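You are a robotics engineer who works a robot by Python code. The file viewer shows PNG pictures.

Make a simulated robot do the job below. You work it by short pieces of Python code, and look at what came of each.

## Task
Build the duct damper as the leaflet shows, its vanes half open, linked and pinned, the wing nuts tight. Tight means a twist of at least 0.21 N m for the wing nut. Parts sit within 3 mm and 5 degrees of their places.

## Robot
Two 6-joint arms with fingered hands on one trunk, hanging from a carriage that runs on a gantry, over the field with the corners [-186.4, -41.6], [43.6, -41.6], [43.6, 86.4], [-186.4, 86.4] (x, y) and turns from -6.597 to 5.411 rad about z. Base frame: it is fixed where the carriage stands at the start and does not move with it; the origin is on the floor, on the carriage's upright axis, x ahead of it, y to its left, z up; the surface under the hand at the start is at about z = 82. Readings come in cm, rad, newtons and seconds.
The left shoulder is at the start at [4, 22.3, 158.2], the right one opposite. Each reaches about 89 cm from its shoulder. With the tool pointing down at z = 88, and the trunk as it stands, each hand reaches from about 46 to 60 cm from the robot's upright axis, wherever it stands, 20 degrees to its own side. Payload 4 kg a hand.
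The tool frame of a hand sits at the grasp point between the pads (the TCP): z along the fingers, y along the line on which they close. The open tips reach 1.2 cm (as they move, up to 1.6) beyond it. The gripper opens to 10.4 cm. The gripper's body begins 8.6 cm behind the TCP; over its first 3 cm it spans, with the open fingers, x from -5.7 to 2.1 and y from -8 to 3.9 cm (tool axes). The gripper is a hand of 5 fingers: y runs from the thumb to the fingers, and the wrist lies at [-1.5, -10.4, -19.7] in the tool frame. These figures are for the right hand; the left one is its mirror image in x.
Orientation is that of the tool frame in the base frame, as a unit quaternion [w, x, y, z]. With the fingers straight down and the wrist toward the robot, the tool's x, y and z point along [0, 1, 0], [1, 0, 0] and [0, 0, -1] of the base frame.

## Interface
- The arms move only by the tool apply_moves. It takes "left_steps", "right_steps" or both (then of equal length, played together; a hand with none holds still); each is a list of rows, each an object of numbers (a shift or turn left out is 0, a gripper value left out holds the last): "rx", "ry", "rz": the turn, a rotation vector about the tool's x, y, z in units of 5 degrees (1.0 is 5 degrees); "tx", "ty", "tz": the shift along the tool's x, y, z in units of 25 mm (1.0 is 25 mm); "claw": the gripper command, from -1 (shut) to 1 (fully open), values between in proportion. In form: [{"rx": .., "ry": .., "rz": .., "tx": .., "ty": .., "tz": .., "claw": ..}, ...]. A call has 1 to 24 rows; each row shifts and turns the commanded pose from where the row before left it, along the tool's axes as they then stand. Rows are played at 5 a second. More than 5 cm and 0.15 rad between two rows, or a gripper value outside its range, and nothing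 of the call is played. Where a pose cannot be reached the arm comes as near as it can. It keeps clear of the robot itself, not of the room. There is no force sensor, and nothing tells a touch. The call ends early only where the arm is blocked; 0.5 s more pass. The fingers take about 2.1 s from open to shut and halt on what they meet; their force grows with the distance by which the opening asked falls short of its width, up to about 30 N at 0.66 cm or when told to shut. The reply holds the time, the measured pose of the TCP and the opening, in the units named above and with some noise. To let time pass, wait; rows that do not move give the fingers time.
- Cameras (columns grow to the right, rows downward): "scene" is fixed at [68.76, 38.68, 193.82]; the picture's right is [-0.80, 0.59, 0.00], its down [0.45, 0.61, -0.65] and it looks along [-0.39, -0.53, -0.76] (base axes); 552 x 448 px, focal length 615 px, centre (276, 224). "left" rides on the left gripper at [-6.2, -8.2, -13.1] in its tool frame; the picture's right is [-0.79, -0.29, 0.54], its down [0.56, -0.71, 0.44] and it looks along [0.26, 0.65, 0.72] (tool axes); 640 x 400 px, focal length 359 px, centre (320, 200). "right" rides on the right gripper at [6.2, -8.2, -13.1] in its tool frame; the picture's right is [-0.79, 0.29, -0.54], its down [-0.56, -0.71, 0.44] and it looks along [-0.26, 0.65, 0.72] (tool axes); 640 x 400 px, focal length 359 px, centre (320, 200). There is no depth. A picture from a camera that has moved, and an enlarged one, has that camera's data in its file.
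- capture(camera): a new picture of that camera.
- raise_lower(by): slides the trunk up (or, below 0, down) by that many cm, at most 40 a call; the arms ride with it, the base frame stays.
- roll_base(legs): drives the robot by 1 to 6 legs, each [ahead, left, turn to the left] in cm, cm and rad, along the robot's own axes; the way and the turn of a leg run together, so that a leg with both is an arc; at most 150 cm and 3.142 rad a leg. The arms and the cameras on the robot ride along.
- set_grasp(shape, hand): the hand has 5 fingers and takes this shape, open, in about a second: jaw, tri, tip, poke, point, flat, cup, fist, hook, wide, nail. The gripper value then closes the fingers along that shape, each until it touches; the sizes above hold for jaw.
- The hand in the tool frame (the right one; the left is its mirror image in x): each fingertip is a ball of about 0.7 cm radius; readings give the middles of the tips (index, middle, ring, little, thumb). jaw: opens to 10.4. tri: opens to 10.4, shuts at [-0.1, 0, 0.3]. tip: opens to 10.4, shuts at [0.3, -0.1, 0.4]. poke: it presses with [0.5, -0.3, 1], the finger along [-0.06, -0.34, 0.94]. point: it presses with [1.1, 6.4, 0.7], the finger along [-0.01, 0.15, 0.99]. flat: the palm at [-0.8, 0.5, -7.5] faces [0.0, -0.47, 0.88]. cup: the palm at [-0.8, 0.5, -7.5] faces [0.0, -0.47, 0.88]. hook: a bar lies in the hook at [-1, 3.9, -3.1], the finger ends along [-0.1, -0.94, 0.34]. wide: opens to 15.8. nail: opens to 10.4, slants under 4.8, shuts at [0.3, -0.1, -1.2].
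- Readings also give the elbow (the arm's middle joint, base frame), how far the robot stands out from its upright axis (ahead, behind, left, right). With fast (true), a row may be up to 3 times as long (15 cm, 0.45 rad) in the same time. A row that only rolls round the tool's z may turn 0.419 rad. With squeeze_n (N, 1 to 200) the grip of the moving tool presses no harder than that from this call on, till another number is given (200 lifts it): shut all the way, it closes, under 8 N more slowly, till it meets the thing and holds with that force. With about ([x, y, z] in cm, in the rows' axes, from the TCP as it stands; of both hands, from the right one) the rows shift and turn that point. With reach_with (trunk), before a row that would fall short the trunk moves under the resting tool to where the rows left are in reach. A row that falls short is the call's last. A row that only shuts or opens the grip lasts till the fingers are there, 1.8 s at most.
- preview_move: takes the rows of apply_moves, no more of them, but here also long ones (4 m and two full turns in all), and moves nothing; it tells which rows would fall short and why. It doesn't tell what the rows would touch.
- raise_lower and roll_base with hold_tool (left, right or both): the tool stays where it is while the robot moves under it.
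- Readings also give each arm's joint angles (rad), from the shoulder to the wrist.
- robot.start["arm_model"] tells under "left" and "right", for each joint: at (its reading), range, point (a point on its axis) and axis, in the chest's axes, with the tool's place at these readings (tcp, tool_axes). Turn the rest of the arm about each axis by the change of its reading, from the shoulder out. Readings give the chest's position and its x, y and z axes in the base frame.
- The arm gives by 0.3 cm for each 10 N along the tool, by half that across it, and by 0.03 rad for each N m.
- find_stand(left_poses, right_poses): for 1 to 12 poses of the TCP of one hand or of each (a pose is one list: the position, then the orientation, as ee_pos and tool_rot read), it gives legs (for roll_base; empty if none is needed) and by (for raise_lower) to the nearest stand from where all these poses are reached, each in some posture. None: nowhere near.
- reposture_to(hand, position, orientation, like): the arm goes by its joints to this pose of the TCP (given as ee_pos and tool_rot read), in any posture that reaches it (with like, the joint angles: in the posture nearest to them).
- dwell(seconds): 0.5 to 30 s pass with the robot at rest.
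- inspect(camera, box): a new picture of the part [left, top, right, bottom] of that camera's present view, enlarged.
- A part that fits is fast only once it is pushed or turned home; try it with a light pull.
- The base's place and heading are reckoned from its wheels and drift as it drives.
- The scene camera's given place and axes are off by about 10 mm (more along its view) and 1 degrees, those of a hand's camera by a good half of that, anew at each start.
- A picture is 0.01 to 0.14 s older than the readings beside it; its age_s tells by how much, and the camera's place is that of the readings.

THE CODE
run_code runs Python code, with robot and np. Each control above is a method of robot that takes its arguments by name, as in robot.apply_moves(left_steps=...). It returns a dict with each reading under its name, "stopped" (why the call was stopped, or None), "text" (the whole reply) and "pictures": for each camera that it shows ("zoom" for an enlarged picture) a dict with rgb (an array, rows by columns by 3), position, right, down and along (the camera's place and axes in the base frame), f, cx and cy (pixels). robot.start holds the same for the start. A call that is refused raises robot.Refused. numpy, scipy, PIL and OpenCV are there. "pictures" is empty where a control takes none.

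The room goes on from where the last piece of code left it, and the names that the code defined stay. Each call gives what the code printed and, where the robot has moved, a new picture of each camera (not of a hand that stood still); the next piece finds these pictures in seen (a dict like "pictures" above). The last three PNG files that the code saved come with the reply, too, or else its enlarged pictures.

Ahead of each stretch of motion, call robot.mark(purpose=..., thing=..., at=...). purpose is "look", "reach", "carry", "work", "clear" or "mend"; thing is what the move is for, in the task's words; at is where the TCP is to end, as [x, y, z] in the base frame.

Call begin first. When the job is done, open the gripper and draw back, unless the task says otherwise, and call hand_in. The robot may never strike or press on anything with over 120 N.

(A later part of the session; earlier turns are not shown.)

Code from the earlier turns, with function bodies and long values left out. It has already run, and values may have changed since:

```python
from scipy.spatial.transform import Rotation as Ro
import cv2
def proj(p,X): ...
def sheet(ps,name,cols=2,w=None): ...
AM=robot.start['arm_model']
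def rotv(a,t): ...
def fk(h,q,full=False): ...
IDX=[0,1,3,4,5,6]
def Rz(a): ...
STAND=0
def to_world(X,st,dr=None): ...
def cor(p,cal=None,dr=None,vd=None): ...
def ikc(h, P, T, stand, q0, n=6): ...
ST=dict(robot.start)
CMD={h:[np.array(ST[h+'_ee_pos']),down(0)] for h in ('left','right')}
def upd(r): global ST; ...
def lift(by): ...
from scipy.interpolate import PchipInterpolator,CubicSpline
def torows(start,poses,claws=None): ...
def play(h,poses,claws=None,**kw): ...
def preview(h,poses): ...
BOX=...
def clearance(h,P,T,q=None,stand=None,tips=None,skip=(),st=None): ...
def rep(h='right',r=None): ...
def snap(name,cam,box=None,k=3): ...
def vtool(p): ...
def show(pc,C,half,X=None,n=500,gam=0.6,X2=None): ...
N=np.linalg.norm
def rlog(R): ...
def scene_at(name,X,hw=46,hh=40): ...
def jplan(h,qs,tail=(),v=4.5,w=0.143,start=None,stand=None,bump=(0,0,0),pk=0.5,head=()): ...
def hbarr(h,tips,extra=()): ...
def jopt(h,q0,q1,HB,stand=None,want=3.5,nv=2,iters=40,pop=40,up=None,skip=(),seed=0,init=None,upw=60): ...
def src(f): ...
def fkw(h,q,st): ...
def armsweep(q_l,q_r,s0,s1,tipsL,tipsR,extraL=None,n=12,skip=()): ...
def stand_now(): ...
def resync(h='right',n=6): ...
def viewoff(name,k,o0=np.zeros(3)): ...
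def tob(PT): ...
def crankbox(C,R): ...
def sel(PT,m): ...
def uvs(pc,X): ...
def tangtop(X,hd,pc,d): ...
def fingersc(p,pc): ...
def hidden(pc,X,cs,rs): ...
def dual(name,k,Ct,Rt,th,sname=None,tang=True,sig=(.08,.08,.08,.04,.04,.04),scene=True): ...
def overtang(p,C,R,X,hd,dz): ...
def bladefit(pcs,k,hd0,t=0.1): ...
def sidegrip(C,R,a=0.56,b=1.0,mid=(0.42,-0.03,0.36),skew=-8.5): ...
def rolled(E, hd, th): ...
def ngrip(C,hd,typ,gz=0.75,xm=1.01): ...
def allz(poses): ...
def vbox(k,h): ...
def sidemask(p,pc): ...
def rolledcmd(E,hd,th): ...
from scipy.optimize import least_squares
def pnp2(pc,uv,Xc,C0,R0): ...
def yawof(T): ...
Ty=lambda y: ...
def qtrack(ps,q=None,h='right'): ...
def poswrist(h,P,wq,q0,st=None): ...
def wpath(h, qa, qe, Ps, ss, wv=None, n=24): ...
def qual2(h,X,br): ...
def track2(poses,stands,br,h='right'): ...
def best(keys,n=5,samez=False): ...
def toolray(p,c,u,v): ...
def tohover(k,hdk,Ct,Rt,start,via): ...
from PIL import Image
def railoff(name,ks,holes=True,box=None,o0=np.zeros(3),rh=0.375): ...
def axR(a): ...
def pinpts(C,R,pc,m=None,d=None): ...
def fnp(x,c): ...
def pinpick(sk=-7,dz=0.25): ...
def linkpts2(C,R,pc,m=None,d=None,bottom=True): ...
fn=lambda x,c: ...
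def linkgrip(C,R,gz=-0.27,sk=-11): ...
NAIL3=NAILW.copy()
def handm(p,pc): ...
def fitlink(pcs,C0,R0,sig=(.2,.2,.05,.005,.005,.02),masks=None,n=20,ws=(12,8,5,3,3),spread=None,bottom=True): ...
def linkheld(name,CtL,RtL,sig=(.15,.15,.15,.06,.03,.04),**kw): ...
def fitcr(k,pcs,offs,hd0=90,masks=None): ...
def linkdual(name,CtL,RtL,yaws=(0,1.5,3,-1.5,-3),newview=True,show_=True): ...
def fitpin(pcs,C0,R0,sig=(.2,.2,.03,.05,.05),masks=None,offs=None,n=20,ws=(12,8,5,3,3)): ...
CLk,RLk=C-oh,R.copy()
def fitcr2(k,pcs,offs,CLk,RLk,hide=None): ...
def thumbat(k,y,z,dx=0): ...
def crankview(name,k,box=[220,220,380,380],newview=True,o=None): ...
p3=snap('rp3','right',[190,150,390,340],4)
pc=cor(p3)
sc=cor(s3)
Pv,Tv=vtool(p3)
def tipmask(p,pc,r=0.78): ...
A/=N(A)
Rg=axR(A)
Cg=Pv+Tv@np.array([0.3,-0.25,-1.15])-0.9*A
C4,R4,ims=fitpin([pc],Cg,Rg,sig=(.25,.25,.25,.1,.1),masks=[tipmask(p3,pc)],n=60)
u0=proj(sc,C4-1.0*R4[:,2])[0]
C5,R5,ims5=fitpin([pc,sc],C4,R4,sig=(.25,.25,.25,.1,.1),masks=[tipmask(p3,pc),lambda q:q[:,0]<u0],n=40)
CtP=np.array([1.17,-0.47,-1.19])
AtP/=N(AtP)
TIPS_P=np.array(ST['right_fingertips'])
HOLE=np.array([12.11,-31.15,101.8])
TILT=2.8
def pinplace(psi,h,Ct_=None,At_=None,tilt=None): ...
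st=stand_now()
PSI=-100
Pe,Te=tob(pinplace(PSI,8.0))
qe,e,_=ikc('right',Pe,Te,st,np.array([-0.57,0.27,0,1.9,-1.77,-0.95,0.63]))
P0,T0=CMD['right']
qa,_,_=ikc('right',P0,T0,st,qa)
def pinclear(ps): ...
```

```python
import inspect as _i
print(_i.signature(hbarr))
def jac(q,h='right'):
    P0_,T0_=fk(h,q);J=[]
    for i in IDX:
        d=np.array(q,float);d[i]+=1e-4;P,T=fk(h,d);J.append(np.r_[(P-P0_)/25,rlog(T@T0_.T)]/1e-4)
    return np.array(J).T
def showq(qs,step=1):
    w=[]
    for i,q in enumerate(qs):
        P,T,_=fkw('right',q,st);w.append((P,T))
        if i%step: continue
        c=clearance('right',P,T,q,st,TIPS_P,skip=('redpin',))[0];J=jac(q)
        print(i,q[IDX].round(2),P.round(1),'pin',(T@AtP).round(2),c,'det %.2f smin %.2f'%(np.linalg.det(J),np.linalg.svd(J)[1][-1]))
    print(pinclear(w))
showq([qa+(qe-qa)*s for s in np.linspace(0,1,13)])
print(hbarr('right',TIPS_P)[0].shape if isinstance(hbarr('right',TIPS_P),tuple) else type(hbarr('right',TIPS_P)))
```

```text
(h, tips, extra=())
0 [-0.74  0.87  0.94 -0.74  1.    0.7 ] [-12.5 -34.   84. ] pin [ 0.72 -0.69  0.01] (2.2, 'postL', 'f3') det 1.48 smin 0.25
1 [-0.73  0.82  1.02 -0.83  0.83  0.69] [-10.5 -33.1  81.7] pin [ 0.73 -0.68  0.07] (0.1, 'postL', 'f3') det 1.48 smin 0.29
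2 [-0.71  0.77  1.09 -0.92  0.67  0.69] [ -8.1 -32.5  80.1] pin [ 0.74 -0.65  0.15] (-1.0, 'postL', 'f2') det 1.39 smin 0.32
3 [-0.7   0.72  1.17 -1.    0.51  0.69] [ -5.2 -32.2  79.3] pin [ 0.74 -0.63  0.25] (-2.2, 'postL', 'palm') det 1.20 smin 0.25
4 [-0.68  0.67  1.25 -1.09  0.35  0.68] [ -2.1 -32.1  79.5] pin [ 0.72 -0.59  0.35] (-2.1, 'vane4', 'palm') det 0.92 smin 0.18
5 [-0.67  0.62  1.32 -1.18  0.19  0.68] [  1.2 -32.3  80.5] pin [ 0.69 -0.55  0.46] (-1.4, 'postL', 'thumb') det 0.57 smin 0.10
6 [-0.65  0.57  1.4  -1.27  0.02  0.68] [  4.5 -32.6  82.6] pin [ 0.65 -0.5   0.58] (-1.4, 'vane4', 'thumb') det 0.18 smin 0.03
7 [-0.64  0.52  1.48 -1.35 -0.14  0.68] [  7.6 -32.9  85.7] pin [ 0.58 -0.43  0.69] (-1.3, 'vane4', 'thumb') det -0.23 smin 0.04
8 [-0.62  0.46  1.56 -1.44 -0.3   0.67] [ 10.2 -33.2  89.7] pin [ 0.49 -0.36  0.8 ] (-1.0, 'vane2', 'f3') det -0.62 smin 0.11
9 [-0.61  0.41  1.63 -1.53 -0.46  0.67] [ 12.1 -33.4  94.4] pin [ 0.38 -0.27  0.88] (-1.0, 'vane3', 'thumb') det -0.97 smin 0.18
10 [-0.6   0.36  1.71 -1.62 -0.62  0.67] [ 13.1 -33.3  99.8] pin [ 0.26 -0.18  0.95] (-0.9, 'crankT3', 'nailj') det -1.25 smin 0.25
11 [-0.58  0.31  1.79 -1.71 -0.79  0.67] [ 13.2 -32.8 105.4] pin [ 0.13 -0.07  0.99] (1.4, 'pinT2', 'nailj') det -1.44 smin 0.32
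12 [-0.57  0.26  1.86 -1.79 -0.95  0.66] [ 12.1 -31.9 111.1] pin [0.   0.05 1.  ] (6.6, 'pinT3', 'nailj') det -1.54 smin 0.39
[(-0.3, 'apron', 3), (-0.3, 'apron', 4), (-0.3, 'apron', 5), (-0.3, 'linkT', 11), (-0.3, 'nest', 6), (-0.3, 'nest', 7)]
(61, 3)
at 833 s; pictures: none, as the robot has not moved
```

```python
extra=[(CtP-AtP*s,0.4,'pin') for s in (1,2,3,3.8)]
try: HBp=hbarr('right',TIPS_P,extra)
except Exception as e:
    print(e);HBp=hbarr('right',TIPS_P,[e_[:2] for e_ in extra])
print(HBp[0].shape)
R_={}
for up_ in (8,12,16):
    stu=(st[0],st[1],st[2],st[3]+up_)
    qe_,e,_=ikc('right',Pe,Te,stu,qe);qf_,e2,_=ikc('right',*tob(pinplace(PSI,0.9)),stu,qe_)
    print(up_,qe_[IDX].round(2),qf_[IDX].round(2),e,e2)
    R_[up_]=jopt('right',qa,qe_,HBp,stand=stu,want=3.0,skip=('redpin',),iters=60,pop=60)
```

```text
too many values to unpack (expected 2)
(65, 3)
8 [-0.5   0.22  1.58 -1.98 -1.    0.92] [-0.39  0.2   1.27 -2.12 -1.07  1.14] 4.0376357886154544e-05 7.004167204513414e-05
jopt cost 57.7 min slack -0.3 path [[-12.0, -34.0, 92.0], [-15.0, -35.0, 96.0], [-16.0, -33.0, 95.0], [-14.0, -27.0, 86.0], [-9.0, -26.0, 93.0], [-7.0, -29.0, 108.0], [1.0, -30.0, 112.0]]
12 [-0.44  0.2   1.41 -2.06 -1.04  1.05] [-0.31  0.18  1.06 -2.2  -1.14  1.27] 0.00015817051211510763 0.00014468692116991163
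jopt cost 56.4 min slack 0.0 path [[-12.0, -34.0, 96.0], [-15.0, -36.0, 97.0], [-14.0, -40.0, 96.0], [-10.0, -46.0, 96.0], [-9.0, -44.0, 109.0], [-11.0, -39.0, 121.0], [-3.0, -37.0, 121.0]]
16 [-0.38  0.19  1.23 -2.14 -1.09  1.17] [-0.2   0.16  0.8  -2.27 -1.23  1.4 ] 0.0006412826287531308 0.00048400320403393574
jopt cost 57.1 min slack 0.2 path [[-12.0, -34.0, 100.0], [-10.0, -36.0, 104.0], [-10.0, -40.0, 102.0], [-10.0, -47.0, 96.0], [-9.0, -45.0, 106.0], [-6.0, -34.0, 116.0], [3.0, -32.0, 115.0]]
at 833 s; pictures: none, as the robot has not moved
```

```python
def ctrack(ps,stu,q0,step=1,verbose=True):
    q=q0;out=[]
    for i,(P,T) in enumerate(ps):
        q,e,_=ikc('right',P,T,stu,q,n=3);out.append(q)
        if verbose and i%step==0:
            c=clearance('right',P,T,q,stu,TIPS_P,skip=('redpin',))[0];J=jac(q)
            print(i,q[IDX].round(2),'e%.2f'%e,P.round(1),'pin',(T@AtP).round(2),c,'det %.2f'%np.linalg.det(J))
    return np.array(out)
for up_ in (16,):
    stu=(st[0],st[1],st[2],st[3]+up_);Ps=P0+[0,0,up_];rv=rlog(Te@T0.T);print(np.degrees(N(rv)))
    u=np.linspace(0,1,17)
    PP=PchipInterpolator([0,0.3,0.6,1],np.array([Ps,[-10.5,-32.5,106],[-2,-31,110.5],Pe]))(u)
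    ps=[(P,Ro.from_rotvec(rv*s).as_matrix()@T0) for P,s in zip(PP,u)]
    ctrack(ps,stu,qa);print(pinclear(ps))
```

```text
105.70157698008049
0 [-0.74  0.87  0.94 -0.74  1.    0.7 ] e0.00 [-12.5 -34.  100. ] pin [ 0.72 -0.69  0.01] (4.2, 'nutL', 'f3') det 1.48
1 [-0.93  0.91  1.16 -0.52  0.76  0.58] e0.00 [-12.4 -33.7 101.4] pin [ 0.68 -0.72  0.1 ] (5.6, 'nutL', 'f3') det 1.14
2 [-1.09  0.95  1.37 -0.22  0.54  0.34] e0.00 [-12.1 -33.4 102.7] pin [ 0.64 -0.74  0.19] (6.3, 'nutL', 'nailj') det 0.69
3 [-1.15  1.16  1.75  0.88  0.37 -0.61] e12.06 [-11.6 -33.1 103.9] pin [ 0.6  -0.75  0.29] (6.6, 'nutL', 'nailj') det 0.12
4 [-1.15  1.53  1.93  1.46  1.32 -1.14] e41.25 [-11.  -32.8 105.1] pin [ 0.55 -0.74  0.38] (6.9, 'nutL', 'nailj') det 0.03
5 [-1.15  1.52  2.08  1.58  1.49 -1.35] e44.39 [-10.3 -32.4 106.2] pin [ 0.5  -0.73  0.47] (7.3, 'nutL', 'nailj') det 0.08
6 [-1.15  1.57  2.21  1.74  1.58 -1.51] e42.17 [ -9.2 -32.1 107.4] pin [ 0.45 -0.7   0.56] (7.7, 'nutL', 'nailj') det 0.07
7 [-1.15  1.62  2.29  1.91  1.59 -1.64] e37.40 [ -7.4 -31.6 108.6] pin [ 0.4  -0.66  0.64] (8.0, 'nutL', 'tip0') det 0.07
8 [-1.15  1.11  2.15  2.07  0.82 -2.03] e7.06 [ -5.4 -31.3 109.6] pin [ 0.35 -0.61  0.71] (8.2, 'pinT4', 'nailj') det 0.64
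9 [-1.15  0.94  2.16  2.09  0.81 -2.23] e0.19 [ -3.2 -31.  110.3] pin [ 0.3  -0.55  0.78] (7.9, 'pinT4', 'nailj') det 0.78
10 [-1.05  0.78  2.15  2.04  0.8  -2.38] e0.00 [ -1.2 -31.  110.6] pin [ 0.25 -0.49  0.84] (7.5, 'pinT4', 'tip0') det 0.90
11 [-0.95  0.61  2.12  1.94  0.78 -2.49] e0.00 [  0.8 -31.  110.7] pin [ 0.2  -0.41  0.89] (7.4, 'pinT4', 'tip0') det 1.00
12 [-0.85  0.45  2.07  1.8   0.76 -2.54] e0.00 [  2.9 -31.1 110.9] pin [ 0.15 -0.33  0.93] (7.6, 'pinT4', 'tip0') det 1.08
13 [-0.75  0.31  2.    1.62  0.76 -2.54] e0.00 [  5.1 -31.1 111. ] pin [ 0.11 -0.24  0.97] (7.5, 'pinT3', 'nailj') det 1.16
14 [-0.65  0.19  1.9   1.42  0.77 -2.49] e0.00 [  7.4 -31.3 111. ] pin [ 0.07 -0.15  0.99] (7.3, 'pinT3', 'tip0') det 1.27
15 [-0.53  0.1   1.77  1.21  0.83 -2.42] e0.00 [  9.7 -31.5 111.1] pin [ 0.03 -0.05  1.  ] (7.2, 'pinT3', 'nailj') det 1.48
16 [-0.41  0.03  1.61  1.04  0.93 -2.34] e0.00 [ 12.1 -31.9 111.1] pin [0.   0.05 1.  ] (6.6, 'pinT3', 'nailj') det 1.81
[(3.2, 'pinT3', 15), (3.7, 'linkT', 16), (3.7, 'pinT3', 14), (3.8, 'linkT', 15), (4.1, 'linkT', 14), (4.2, 'pinT2', 16)]
at 833 s; pictures: none, as the robot has not moved
```

```python
from scipy.interpolate import CubicSpline
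rg=np.array(AM['right']['range'])[IDX]
def smooth_opt(q0,q1,stu,via,ssv,nv=4,n=21,q6min=None,wq=3.0):
    u=np.linspace(0,1,n);B=CubicSpline(np.linspace(0,1,nv+2),np.eye(nv+2),bc_type='natural')(u)
    Pa,Ta,_=fkw('right',q0,stu);Pb,Tb,_=fkw('right',q1,stu)
    PP=PchipInterpolator([0]+ssv+[1],np.array([Pa]+via+[Pb]))(np.linspace(0,1,200))
    def Q(x):
        K=np.r_[[q0[IDX]],x.reshape(nv,6),[q1[IDX]]];q=np.zeros((n,7));q[:,IDX]=B@K;return q
    def f(x):
        q=Q(x);F=[fkw('right',a,stu) for a in q];P=np.array([a[0] for a in F]);T=Ro.from_matrix(np.array([a[1] for a in F]))
        d=P-PP[np.linalg.norm(P[:,None]-PP[None],axis=2).argmin(1)]
        r=[d.ravel()*0.7,np.diff(P,axis=0).ravel()*0.6,(T[1:]*T[:-1].inv()).as_rotvec().ravel()*25,np.diff(q[:,IDX],axis=0).ravel()*wq,np.diff(q[:,IDX],2,axis=0).ravel()*15,
           30*np.maximum(rg[:,0]+0.2-q[:,IDX],0).ravel(),30*np.maximum(q[:,IDX]-rg[:,1]+0.2,0).ravel()]
        if q6min: r.append(30*np.maximum(q6min-q[:,5],0))
        return np.concatenate(r)
    x0=np.array([q0[IDX]+(q1-q0)[IDX]*s for s in np.linspace(0,1,nv+2)[1:-1]]).ravel()
    r=least_squares(f,x0,max_nfev=40);return Q(r.x),r.cost
def showq2(qs,stu,step=2):
    w=[]
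    for i,q in enumerate(qs):
        P,T,_=fkw('right',q,stu);w.append((P,T))
        if i%step: continue
        c=clearance('right',P,T,q,stu,TIPS_P,skip=('redpin',))[0];J=jac(q)
        print(i,q[IDX].round(2),P.round(1),'pin',(T@AtP).round(2),c,'det %.2f'%np.linalg.det(J))
    T=Ro.from_matrix(np.array([a[1] for a in w]));print('rot',np.degrees((T[1:]*T[:-1].inv()).magnitude().sum()).round(0),pinclear(w)[:3])
up_=16;stu=(st[0],st[1],st[2],st[3]+up_)
via=[np.array([-10,-33,106.]),np.array([-2,-32.5,110.])]
qe1,e,_=ikc('right',Pe,Te,stu,np.array([-0.41,0.03,0,1.61,1.04,0.93,-2.34]))
qe2,e,_=ikc('right',Pe,Te,stu,np.array([-0.38,0.19,0,1.23,-2.14,-1.09,1.17]))
import time;t0=time.time()
QA,c=smooth_opt(qa,qe1,stu,via,[0.25,0.55],q6min=0.6);print(c,time.time()-t0);showq2(QA,stu)
QB,c=smooth_opt(qa,qe2,stu,via,[0.25,0.55]);print(c);showq2(QB,stu)
```

```text
94.40098407662863 16.403396606445312
0 [-0.74  0.87  0.94 -0.74  1.    0.7 ] [-12.5 -34.  100. ] pin [ 0.72 -0.69  0.01] (4.2, 'nutL', 'f3') det 1.48
2 [-0.86  0.84  1.03 -0.41  0.98  0.38] [-11.9 -33.6 101.9] pin [ 0.67 -0.71  0.22] (6.5, 'nutL', 'nailj') det 1.43
4 [-0.95  0.8   1.16 -0.1   0.94  0.06] [-10.4 -33.8 103.9] pin [ 0.56 -0.71  0.43] (6.7, 'nutL', 'nailj') det 1.36
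6 [-0.98  0.75  1.35  0.16  0.87 -0.27] [ -6.  -33.4 106.2] pin [ 0.4  -0.67  0.63] (5.9, 'nutL', 'tip0') det 1.26
8 [-0.97  0.69  1.54  0.39  0.78 -0.61] [ -1.2 -32.8 108.6] pin [ 0.24 -0.6   0.76] (6.3, 'pinT4', 'tip0') det 1.08
10 [-0.94  0.61  1.7   0.62  0.69 -0.98] [  2.  -32.6 110.1] pin [ 0.12 -0.51  0.85] (6.8, 'pinT4', 'nailj') det 0.90
12 [-0.88  0.5   1.79  0.82  0.63 -1.35] [  4.2 -32.2 110.6] pin [ 0.05 -0.4   0.91] (6.5, 'pinT4', 'nailj') det 0.82
14 [-0.79  0.37  1.82  0.96  0.63 -1.69] [  6.3 -31.9 110.8] pin [-0.01 -0.29  0.96] (6.5, 'pinT4', 'nailj') det 0.90
16 [-0.67  0.24  1.79  1.04  0.69 -1.97] [  8.4 -32.  110.9] pin [-0.04 -0.17  0.99] (6.9, 'pinT4', 'nailj') det 1.12
18 [-0.54  0.13  1.72  1.06  0.8  -2.17] [ 10.2 -32.2 110.9] pin [-0.04 -0.05  1.  ] (6.5, 'pinT3', 'nailj') det 1.44
20 [-0.41  0.03  1.61  1.04  0.93 -2.34] [ 12.1 -31.9 111.1] pin [0.   0.05 1.  ] (6.6, 'pinT3', 'nailj') det 1.81
rot 125.0 [(3.0, 'pinT3', 17), (3.1, 'pinT3', 16), (3.1, 'pinT3', 18)]
85.56956378460657
0 [-0.74  0.87  0.94 -0.74  1.    0.7 ] [-12.5 -34.  100. ] pin [ 0.72 -0.69  0.01] (4.2, 'nutL', 'f3') det 1.48
2 [-0.87  0.89  1.16 -0.72  0.64  0.74] [-12.1 -34.4  99.3] pin [ 0.67 -0.74  0.08] (3.4, 'nutL', 'f3') det 1.10
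4 [-0.96  0.86  1.33 -0.74  0.3   0.78] [-12.  -34.2  99. ] pin [ 0.61 -0.77  0.18] (3.0, 'nutL', 'f3') det 0.62
6 [-0.97  0.77  1.43 -0.85 -0.01  0.8 ] [-12.  -34.3  98.7] pin [ 0.54 -0.78  0.33] (2.9, 'nutL', 'f2') det 0.15
8 [-0.96  0.67  1.5  -1.01 -0.29  0.83] [-11.6 -34.2  99.7] pin [ 0.47 -0.73  0.5 ] (2.2, 'nutL', 'nailj') det -0.39
10 [-0.97  0.58  1.58 -1.18 -0.52  0.88] [-10.4 -33.7 102.8] pin [ 0.4  -0.64  0.65] (2.6, 'nutL', 'nailj') det -0.88
12 [-0.96  0.51  1.65 -1.36 -0.7   0.93] [ -7.9 -33.  106.5] pin [ 0.33 -0.52  0.79] (4.5, 'nutL', 'nailj') det -1.25
14 [-0.87  0.42  1.64 -1.56 -0.8   0.97] [ -3.5 -32.4 109.1] pin [ 0.24 -0.38  0.89] (5.3, 'pinT4', 'nailj') det -1.57
16 [-0.72  0.33  1.56 -1.76 -0.87  1.01] [  1.7 -32.2 110.4] pin [ 0.16 -0.23  0.96] (6.7, 'pinT4', 'tip0') det -1.96
18 [-0.56  0.25  1.42 -1.95 -0.97  1.08] [  6.7 -32.3 110.8] pin [ 0.08 -0.09  0.99] (6.9, 'pinT3', 'nailj') det -2.42
20 [-0.38  0.19  1.23 -2.14 -1.09  1.17] [ 12.1 -31.9 111.1] pin [0.   0.05 1.  ] (6.6, 'pinT3', 'nailj') det -2.80
rot 115.0 [(2.8, 'pinT3', 19), (3.0, 'pinT4', 16), (3.3, 'pinT4', 17)]
at 833 s; pictures: none, as the robot has not moved
```

```python
start_u=(P0+[0,0,up_],T0)
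psA=jplan('right',list(QA),start=start_u,stand=stu,v=3.6,w=0.125)
tr=ctrack(psA,stu,qa,step=2);print(pinclear(psA)[:3],len(psA),np.abs(np.diff(tr,axis=0)).max())
fin=tob(pinplace(PSI,0.9))
allp=[(P-[0,0,up_],T) for P,T in psA+[tob(pinplace(PSI,4.5)),fin]]
print(robot.preview_move(right_steps=torows(CMD['right'],allp))['text'])
q_,e,_=ikc('right',*fin,stu,tr[-1]);print(q_,clearance('right',*fin,q_,stu,TIPS_P,skip=('redpin',))[:8])
print(armsweep(np.array(ST['left_joint angles']),qa,st,stu,ST['left_fingertips'],TIPS_P,skip=('redpin','table')))
```

```text
0 [-0.78  0.86  0.96 -0.65  0.99  0.61] e0.00 [-12.3 -33.8 100.5] pin [ 0.71 -0.7   0.07] (4.9, 'nutL', 'f3') det 1.47
2 [-0.89  0.83  1.06 -0.31  0.97  0.28] e0.00 [-11.7 -33.6 102.5] pin [ 0.64 -0.71  0.28] (6.7, 'nutL', 'nailj') det 1.41
4 [-0.96  0.79  1.21 -0.02  0.92 -0.03] e0.00 [ -9.3 -33.7 104.5] pin [ 0.52 -0.7   0.49] (6.4, 'nutL', 'tip0') det 1.34
6 [-0.98  0.73  1.4   0.22  0.85 -0.36] e0.00 [ -4.6 -33.2 106.9] pin [ 0.35 -0.65  0.67] (6.2, 'nutL', 'tip4') det 1.21
8 [-0.96  0.66  1.61  0.48  0.74 -0.76] e0.00 [  0.3 -32.7 109.4] pin [ 0.18 -0.57  0.8 ] (6.6, 'pinT4', 'tip0') det 1.00
10 [-0.9   0.54  1.77  0.76  0.64 -1.24] e0.00 [  3.5 -32.3 110.4] pin [ 0.07 -0.44  0.9 ] (6.6, 'pinT4', 'nailj') det 0.83
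12 [-0.79  0.38  1.82  0.96  0.63 -1.67] e0.00 [  6.2 -31.9 110.8] pin [-0.   -0.3   0.96] (6.5, 'pinT4', 'nailj') det 0.90
14 [-0.66  0.23  1.79  1.05  0.7  -2.  ] e0.00 [  8.6 -32.  110.9] pin [-0.04 -0.15  0.99] (7.0, 'pinT4', 'nailj') det 1.15
16 [-0.5   0.1   1.69  1.06  0.83 -2.23] e0.00 [ 10.8 -32.1 111. ] pin [-0.03 -0.02  1.  ] (6.4, 'pinT3', 'nailj') det 1.55
18 [-0.41  0.03  1.61  1.04  0.93 -2.34] e0.00 [ 12.1 -31.9 111.1] pin [0.   0.05 1.  ] (6.6, 'pinT3', 'nailj') det 1.81
[(3.0, 'pinT3', 15), (3.1, 'pinT3', 14), (3.3, 'pinT3', 16)] 19 0.2467040548729298
every row is in reach
right fingertips at the last pose, as now bent (base frame): [[13.5, -31.3, 87.4], [12.7, -26.5, 88.6], [12.2, -25.6, 90.1], [11.7, -24.9, 91.6], [10.8, -30.8, 87.5]]
[-0.24  0.02  0.    1.17  0.88  1.08 -2.08] [(0.2, 'pinT2', 'nailj'), (0.4, 'linkT', 'nailj'), (0.6, 'pinT3', 'nailj'), (1.1, 'crankT3', 'nailj'), (1.5, 'crankT2', 'nailj'), (2.4, 'shaft2', 'nailj'), (2.7, 'shaft3', 'nailj'), (3.0, 'bush2', 'nailj')]
[(2.1, 'toprail', 'right', 'f3', np.float64(0.5)), (2.1, 'toprail', 'right', 'f3', np.float64(0.6)), (2.2, 'postL', 'right', 'f3', np.float64(0.0))]
at 833 s; pictures: scene
```

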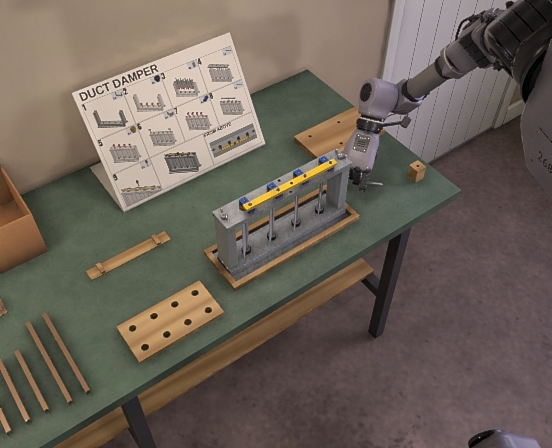

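```python
lift(up_);rep();resync('right');print(stand_now())
p4=snap('rp4','right',[190,150,390,340],4);pc=cor(p4);Pv,Tv=vtool(p4)
C,R,ims=fitpin([pc],Pv+Tv@CtP,axR(Tv@AtP),sig=(.15,.15,.15,.06,.06),masks=[tipmask(p4,pc)],n=20)
print('tool: underside',(Tv.T@(C-Pv)).round(2),'axis',(Tv.T@R[:,2]).round(3))
s4=scene_at('rp4s',C,32,30);sc=cor(s4)
sheet([ims[0],show(sc,C,5,pinpts(C,R,sc)[0],600)],'k308.png',2)
```

```text
right t 835.9 P [-12.51 -34.07  99.9 ] dP [-0.01 -0.04 -0.07] dR [-0.13 -0.1   0.11] gap 1.09 q [-0.74  0.87  0.    0.94 -0.74  1.    0.69]
resync [ 0.03 -0.   -0.06] [-0.15 -0.1   0.11] sd [0.04 0.03 0.01]
(-3.15, 21.09, -0.3523335686059373, 160.79)
pin q 0.51 [-13.7  -33.42 100.91] axis [ 0.73 -0.69 -0.05] hd -43.4 sd [0.03 0.01 0.04] [0.9 0.5]
tool: underside [ 1.23 -0.55 -1.04] axis [-0.97  0.23  0.06]
at 836 s; pictures: scene, right, left, k308.png
```

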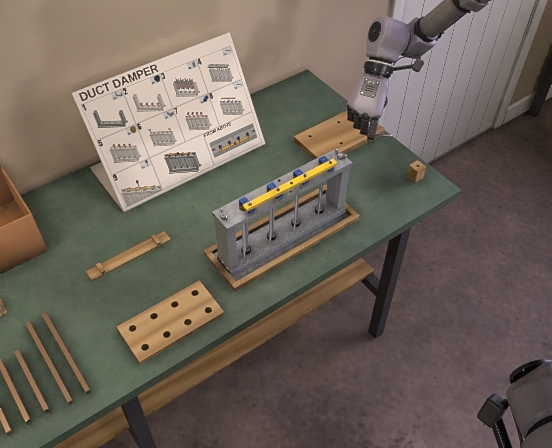

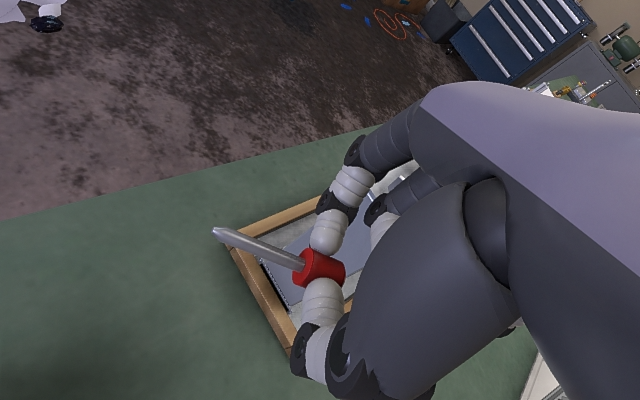

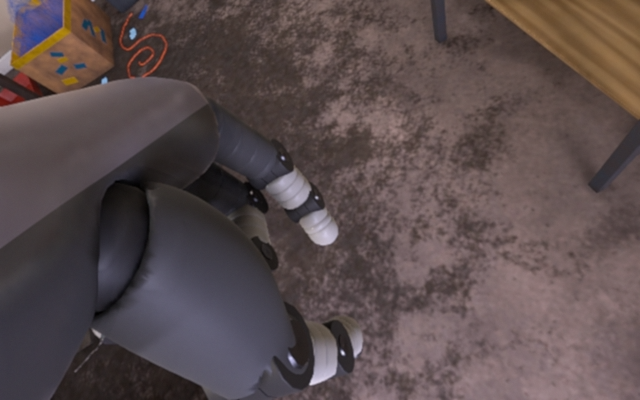

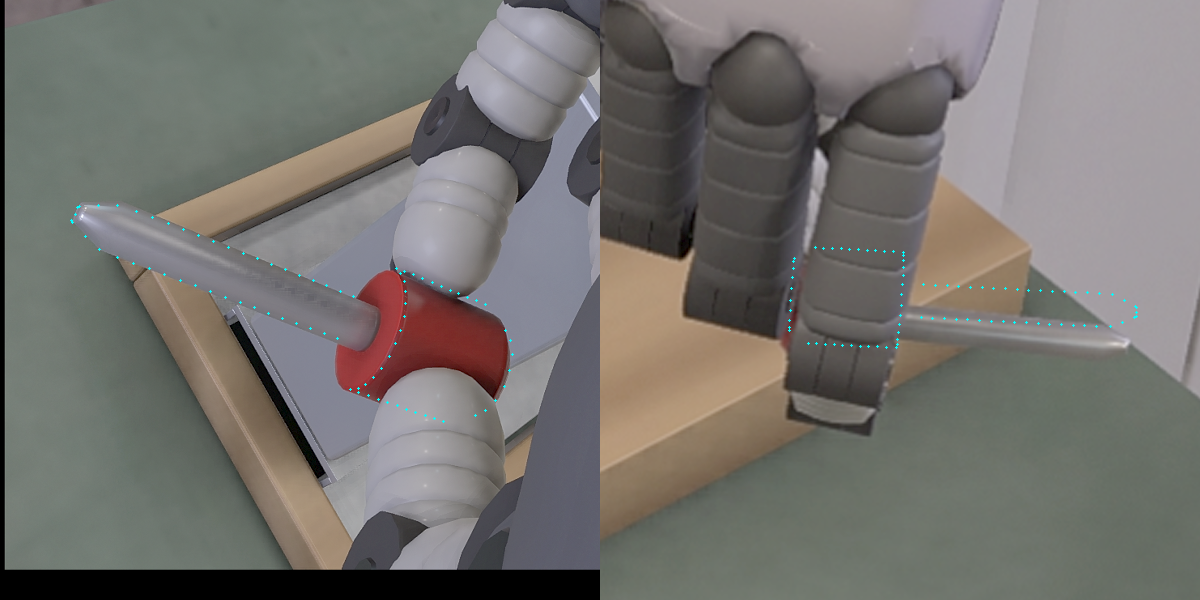

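```python
p5=snap('rp5','right',[290,225,370,305],6)
print(np.round(ST['right_fingertips'],2).tolist(),ST['clock'])
def crop_native(p,box,k=8):
    # resample view p to a box in native right-camera pixels
    us,vs=np.meshgrid(np.arange(box[0],box[2],1/k),np.arange(box[1],box[3],1/k))
    mx=((us-320)/358.9*p['f']+p['cx']).astype(np.float32);my=((vs-200)/358.9*p['f']+p['cy']).astype(np.float32)
    im=cv2.remap(p['rgb'],mx,my,cv2.INTER_CUBIC);return (255*(im/255.)**0.6).astype(np.uint8)
b=[285,228,365,305]
sheet([crop_native(a,b,6) for a in (p3,p4,p5)],'k309.png',3)
```

```text
[[0.67, 0.96, -1.36], [-1.04, -0.28, -5.75], [-2.7, -0.5, -6.5], [-4.32, -0.77, -6.89], [0.0, -1.48, -1.44]] 835.9
at 836 s; pictures: k309.png
```

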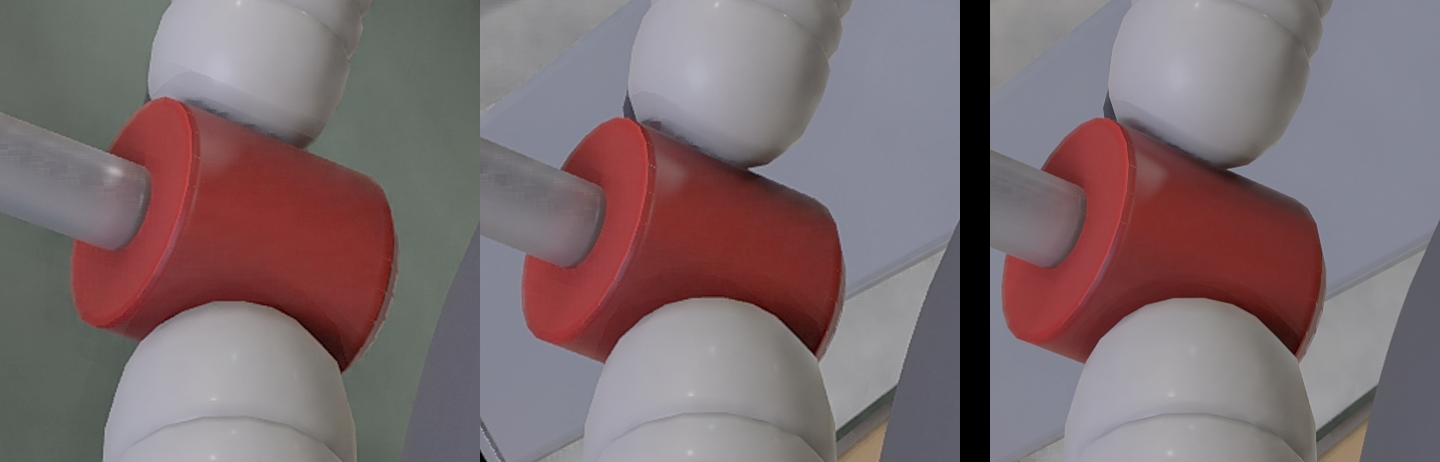

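```python
upd(robot.dwell(seconds=1.0))
p6=snap('rp6','right',[190,150,390,340],4);p7=snap('rp7','right',[290,225,370,305],6)
print(np.round(ST['right_fingertips'],2).tolist(),ST['clock'],ST['right_finger_gap'])
sheet([crop_native(a,b,6) for a in (p3,p5,p7)],'k310.png',3)
pc=cor(p6);Pv,Tv=vtool(p6)
A=np.array([-0.97,0.2,0.1]);A/=N(A)
C,R,ims=fitpin([pc],Pv+Tv@np.array([1.15,-0.42,-0.85]),axR(Tv@A),sig=(.15,.15,.15,.06,.06),masks=[tipmask(p6,pc)],n=50)
print('tool: underside',(Tv.T@(C-Pv)).round(2),'axis',(Tv.T@R[:,2]).round(3))
s4=scene_at('rp6s',C,32,30);sc=cor(s4)
sheet([ims[0],show(sc,C,5,pinpts(C,R,sc)[0],600)],'k311.png',2)
```

```text
[[0.67, 0.96, -1.36], [-1.04, -0.28, -5.75], [-2.7, -0.5, -6.5], [-4.32, -0.77, -6.89], [0.0, -1.48, -1.44]] 836.9 1.09
pin q 0.77 [-13.69 -33.44 100.81] axis [ 0.71 -0.7  -0.04] hd -44.7 sd [0.03 0.01 0.04] [0.7 0.4]
tool: underside [ 1.19 -0.55 -0.92] axis [-0.98  0.21  0.05]
at 837 s; pictures: scene, k310.png, k311.png
```

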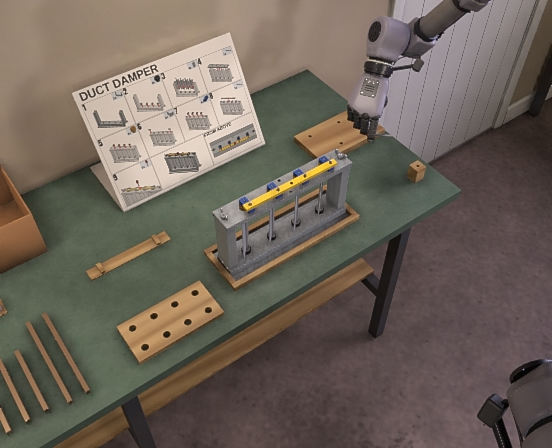

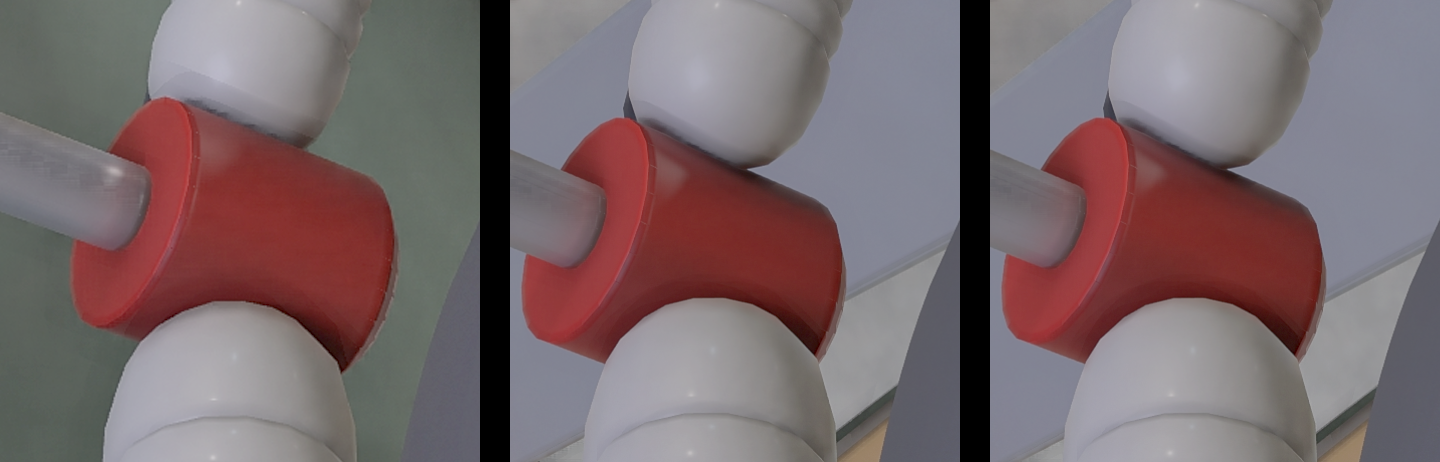

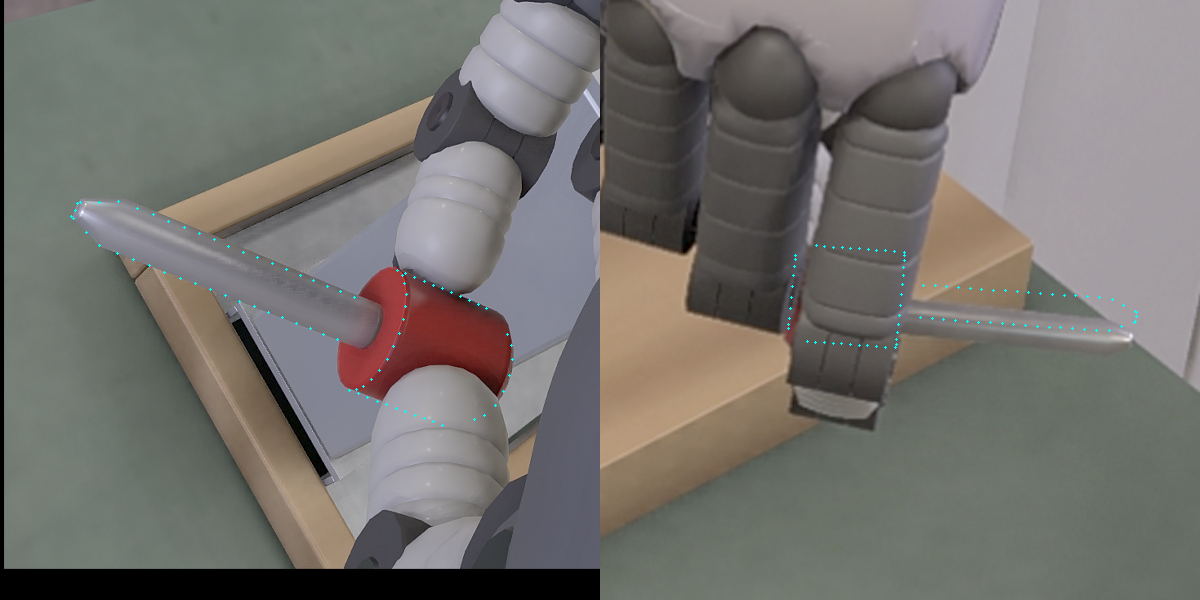

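```python
CtP=np.array([1.15,-0.49,-0.83]);AtP=np.array([-0.977,0.208,0.045]);AtP/=N(AtP)
TIPS_P=np.array(ST['right_fingertips']);st=stand_now()
Pe,Te=tob(pinplace(PSI,8.0));P0,T0=CMD['right'];qa,_,_=ikc('right',P0,T0,st,qa)
qe1,e,_=ikc('right',Pe,Te,st,qe1)
QA,c=smooth_opt(qa,qe1,st,via,[0.25,0.55],q6min=0.6)
psA=jplan('right',list(QA),v=3.6,w=0.125)
tr=ctrack(psA,st,qa,step=3);print(pinclear(psA)[:3],len(psA),np.abs(np.diff(tr,axis=0)).max())
t=preview('right',psA);print(t[:40]);assert t.startswith('every row')
play('right',psA);rep()
print(np.round(ST['right_fingertips'],2).tolist(),stand_now())
```

```text
0 [-0.77  0.86  0.95 -0.65  0.99  0.6 ] e0.00 [-12.3 -33.8 100.3] pin [ 0.7  -0.71  0.02] (4.8, 'nutL', 'f3') det 1.48
3 [-0.92  0.81  1.11 -0.19  0.95  0.13] e0.00 [-11.2 -33.8 103.1] pin [ 0.6  -0.73  0.34] (6.9, 'nutL', 'nailj') det 1.39
6 [-0.98  0.74  1.36  0.18  0.87 -0.33] e0.00 [ -5.9 -33.3 106.2] pin [ 0.4  -0.68  0.62] (6.0, 'nutL', 'tip0') det 1.26
9 [-0.95  0.62  1.65  0.54  0.72 -0.89] e0.00 [  0.9 -32.6 109.7] pin [ 0.16 -0.55  0.82] (6.8, 'pinT4', 'tip0') det 0.98
12 [-0.83  0.42  1.81  0.88  0.63 -1.56] e0.00 [  5.5 -31.9 110.7] pin [ 0.03 -0.36  0.93] (6.6, 'pinT4', 'nailj') det 0.87
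15 [-0.63  0.19  1.76  1.    0.72 -2.03] e0.00 [  9.  -31.7 110.9] pin [-0.04 -0.15  0.99] (7.1, 'pinT3', 'nailj') det 1.22
18 [-0.43  0.04  1.6   0.99  0.92 -2.31] e0.00 [ 11.8 -31.6 111. ] pin [-0.01  0.03  1.  ] (6.6, 'pinT3', 'nailj') det 1.80
[(3.0, 'pinT3', 15), (3.0, 'pinT3', 16), (3.2, 'pinT3', 14)] 20 0.22905357275156524
every row is in reach
right fingertips a
right t 841.3 P [ 12.32 -31.61 111.05] dP [ 0.08 -0.13 -0.05] dR [ 0.26  0.5  -0.38] gap 0.99 q [-0.4   0.02  0.    1.58  1.01  0.94 -2.36]
[[0.67, 0.96, -1.36], [-1.02, -0.17, -5.87], [-2.67, -0.42, -6.47], [-4.34, -0.71, -7.03], [0.12, -1.49, -1.32]] (-3.14, 21.1, -0.3523680796374583, 160.79)
at 841 s; pictures: scene, right
```

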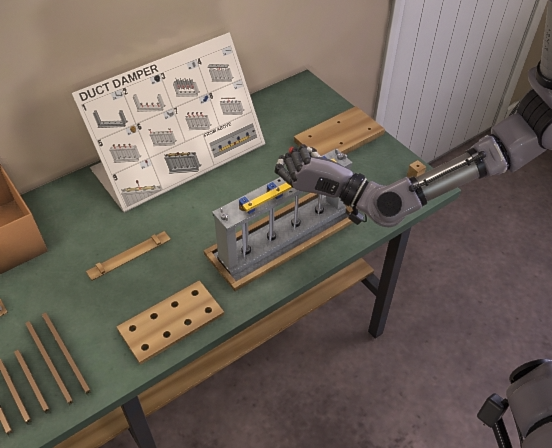

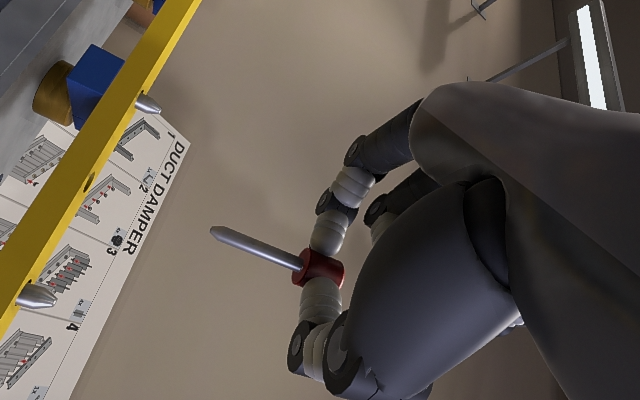

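```python
p8=snap('rp8','right',[0,0,360,400],3);s8=scene_at('rp8s',np.array([12,-31,106.]),50,46)
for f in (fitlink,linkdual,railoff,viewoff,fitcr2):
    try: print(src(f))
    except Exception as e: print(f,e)
pc=cor(p8);print(pc['position'],CLk,RLk.round(3))
Image.fromarray((255*(p8['rgb']/255.)**0.7).astype(np.uint8)).save('k312.png');Image.fromarray(s8['rgb']).save('k313.png')
```

```text
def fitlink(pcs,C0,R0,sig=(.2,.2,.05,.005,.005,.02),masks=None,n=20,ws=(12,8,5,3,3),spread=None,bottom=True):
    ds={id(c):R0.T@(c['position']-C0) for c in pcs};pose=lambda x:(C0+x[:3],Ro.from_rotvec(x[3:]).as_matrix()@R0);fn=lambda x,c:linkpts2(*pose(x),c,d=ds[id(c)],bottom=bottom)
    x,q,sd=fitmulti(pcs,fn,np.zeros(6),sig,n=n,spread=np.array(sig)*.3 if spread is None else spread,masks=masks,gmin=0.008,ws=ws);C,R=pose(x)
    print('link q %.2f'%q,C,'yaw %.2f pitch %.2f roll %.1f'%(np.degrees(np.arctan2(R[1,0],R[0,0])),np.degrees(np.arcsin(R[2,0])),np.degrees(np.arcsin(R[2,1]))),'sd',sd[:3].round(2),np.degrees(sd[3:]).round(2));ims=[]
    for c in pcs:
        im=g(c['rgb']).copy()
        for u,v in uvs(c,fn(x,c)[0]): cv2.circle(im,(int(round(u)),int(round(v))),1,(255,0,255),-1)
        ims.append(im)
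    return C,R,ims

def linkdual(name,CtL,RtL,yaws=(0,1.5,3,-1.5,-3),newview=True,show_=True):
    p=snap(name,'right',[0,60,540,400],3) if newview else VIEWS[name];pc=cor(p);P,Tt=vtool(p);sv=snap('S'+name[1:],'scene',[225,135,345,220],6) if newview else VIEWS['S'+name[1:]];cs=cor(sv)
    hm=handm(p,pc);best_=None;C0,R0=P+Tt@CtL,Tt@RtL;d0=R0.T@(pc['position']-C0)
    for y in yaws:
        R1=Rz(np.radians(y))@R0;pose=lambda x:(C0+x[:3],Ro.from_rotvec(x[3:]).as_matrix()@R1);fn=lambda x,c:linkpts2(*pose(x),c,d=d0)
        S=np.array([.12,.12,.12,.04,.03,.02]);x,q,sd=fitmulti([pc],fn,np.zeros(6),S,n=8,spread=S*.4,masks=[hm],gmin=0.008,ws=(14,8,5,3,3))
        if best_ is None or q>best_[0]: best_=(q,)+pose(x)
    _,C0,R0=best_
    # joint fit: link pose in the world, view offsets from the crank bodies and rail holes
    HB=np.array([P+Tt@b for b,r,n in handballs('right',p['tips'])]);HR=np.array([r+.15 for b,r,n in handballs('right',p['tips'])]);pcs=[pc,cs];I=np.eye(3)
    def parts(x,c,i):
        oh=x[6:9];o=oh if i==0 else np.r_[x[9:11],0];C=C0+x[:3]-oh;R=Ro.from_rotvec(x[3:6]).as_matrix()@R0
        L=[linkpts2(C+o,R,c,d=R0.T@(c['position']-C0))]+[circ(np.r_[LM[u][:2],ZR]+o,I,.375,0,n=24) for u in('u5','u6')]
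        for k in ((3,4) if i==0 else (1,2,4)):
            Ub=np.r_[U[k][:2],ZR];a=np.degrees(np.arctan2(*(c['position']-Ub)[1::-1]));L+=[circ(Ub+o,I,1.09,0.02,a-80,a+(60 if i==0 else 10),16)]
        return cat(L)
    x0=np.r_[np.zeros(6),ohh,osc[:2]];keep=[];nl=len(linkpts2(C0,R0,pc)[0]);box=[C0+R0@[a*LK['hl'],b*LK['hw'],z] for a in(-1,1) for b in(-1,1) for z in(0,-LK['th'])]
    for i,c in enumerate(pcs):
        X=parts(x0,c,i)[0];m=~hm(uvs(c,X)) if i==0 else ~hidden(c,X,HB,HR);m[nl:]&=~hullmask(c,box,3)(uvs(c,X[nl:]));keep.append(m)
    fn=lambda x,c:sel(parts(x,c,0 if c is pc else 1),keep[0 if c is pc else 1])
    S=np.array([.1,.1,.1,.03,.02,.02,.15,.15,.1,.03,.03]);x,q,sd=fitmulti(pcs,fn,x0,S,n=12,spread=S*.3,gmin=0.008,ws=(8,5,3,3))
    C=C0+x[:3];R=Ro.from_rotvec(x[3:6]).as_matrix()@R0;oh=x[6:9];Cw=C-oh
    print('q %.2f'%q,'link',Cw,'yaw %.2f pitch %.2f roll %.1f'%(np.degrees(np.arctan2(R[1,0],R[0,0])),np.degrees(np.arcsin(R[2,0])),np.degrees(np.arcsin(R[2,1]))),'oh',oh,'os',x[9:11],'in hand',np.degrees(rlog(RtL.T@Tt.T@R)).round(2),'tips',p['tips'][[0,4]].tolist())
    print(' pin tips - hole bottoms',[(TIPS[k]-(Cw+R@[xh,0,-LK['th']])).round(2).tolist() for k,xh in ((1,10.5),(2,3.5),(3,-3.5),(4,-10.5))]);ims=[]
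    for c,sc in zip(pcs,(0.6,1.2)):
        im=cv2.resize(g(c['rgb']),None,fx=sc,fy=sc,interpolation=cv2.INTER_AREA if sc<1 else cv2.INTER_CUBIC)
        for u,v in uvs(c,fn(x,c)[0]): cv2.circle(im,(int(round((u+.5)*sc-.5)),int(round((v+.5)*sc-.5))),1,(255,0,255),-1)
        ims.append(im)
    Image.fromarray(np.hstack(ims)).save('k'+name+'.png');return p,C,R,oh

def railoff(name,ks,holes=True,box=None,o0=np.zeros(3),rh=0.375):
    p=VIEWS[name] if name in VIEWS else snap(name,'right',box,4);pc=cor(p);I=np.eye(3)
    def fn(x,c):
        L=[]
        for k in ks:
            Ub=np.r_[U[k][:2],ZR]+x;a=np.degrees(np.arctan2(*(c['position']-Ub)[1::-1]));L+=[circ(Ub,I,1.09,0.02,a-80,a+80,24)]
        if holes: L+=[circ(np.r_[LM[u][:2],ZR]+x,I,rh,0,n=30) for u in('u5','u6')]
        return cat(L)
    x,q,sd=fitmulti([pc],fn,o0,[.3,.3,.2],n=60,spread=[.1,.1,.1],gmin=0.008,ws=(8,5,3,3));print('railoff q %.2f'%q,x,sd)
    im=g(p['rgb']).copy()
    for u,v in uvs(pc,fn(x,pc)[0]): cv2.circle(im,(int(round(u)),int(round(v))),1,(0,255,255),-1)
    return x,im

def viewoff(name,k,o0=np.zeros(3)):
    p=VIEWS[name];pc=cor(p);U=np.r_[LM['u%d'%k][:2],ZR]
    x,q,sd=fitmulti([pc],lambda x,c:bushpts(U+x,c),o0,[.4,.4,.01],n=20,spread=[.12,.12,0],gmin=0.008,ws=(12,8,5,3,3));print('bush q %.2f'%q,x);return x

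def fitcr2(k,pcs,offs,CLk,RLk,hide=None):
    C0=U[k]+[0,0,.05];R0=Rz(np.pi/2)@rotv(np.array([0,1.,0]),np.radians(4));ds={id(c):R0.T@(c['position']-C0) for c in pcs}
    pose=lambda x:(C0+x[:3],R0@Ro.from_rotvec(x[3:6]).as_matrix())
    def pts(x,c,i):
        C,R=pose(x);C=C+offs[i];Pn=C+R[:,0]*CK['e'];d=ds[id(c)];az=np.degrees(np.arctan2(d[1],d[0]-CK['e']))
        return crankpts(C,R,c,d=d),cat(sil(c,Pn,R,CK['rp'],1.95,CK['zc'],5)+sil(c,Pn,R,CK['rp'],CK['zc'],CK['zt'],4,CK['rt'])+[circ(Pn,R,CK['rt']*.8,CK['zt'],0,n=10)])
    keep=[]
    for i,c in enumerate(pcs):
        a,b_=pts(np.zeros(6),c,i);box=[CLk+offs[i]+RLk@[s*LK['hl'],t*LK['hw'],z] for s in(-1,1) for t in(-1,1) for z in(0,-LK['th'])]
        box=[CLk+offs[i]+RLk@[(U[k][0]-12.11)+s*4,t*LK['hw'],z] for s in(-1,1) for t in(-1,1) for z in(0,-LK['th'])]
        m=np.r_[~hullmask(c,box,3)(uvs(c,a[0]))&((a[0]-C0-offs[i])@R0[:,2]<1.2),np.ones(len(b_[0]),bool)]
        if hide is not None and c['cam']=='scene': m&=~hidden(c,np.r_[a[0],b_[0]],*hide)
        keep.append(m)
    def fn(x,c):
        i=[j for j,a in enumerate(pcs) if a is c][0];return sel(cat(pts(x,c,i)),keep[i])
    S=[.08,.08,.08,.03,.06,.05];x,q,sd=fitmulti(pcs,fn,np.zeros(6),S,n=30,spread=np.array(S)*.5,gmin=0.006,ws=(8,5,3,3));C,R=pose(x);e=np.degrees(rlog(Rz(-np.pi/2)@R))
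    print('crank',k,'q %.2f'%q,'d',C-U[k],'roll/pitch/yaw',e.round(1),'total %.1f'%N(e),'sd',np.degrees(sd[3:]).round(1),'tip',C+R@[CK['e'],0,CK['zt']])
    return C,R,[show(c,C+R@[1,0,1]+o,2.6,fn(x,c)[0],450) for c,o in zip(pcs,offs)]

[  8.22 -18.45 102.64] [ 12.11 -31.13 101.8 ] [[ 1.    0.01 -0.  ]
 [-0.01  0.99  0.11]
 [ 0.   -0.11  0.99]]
at 841 s; pictures: k312.png, k313.png
```

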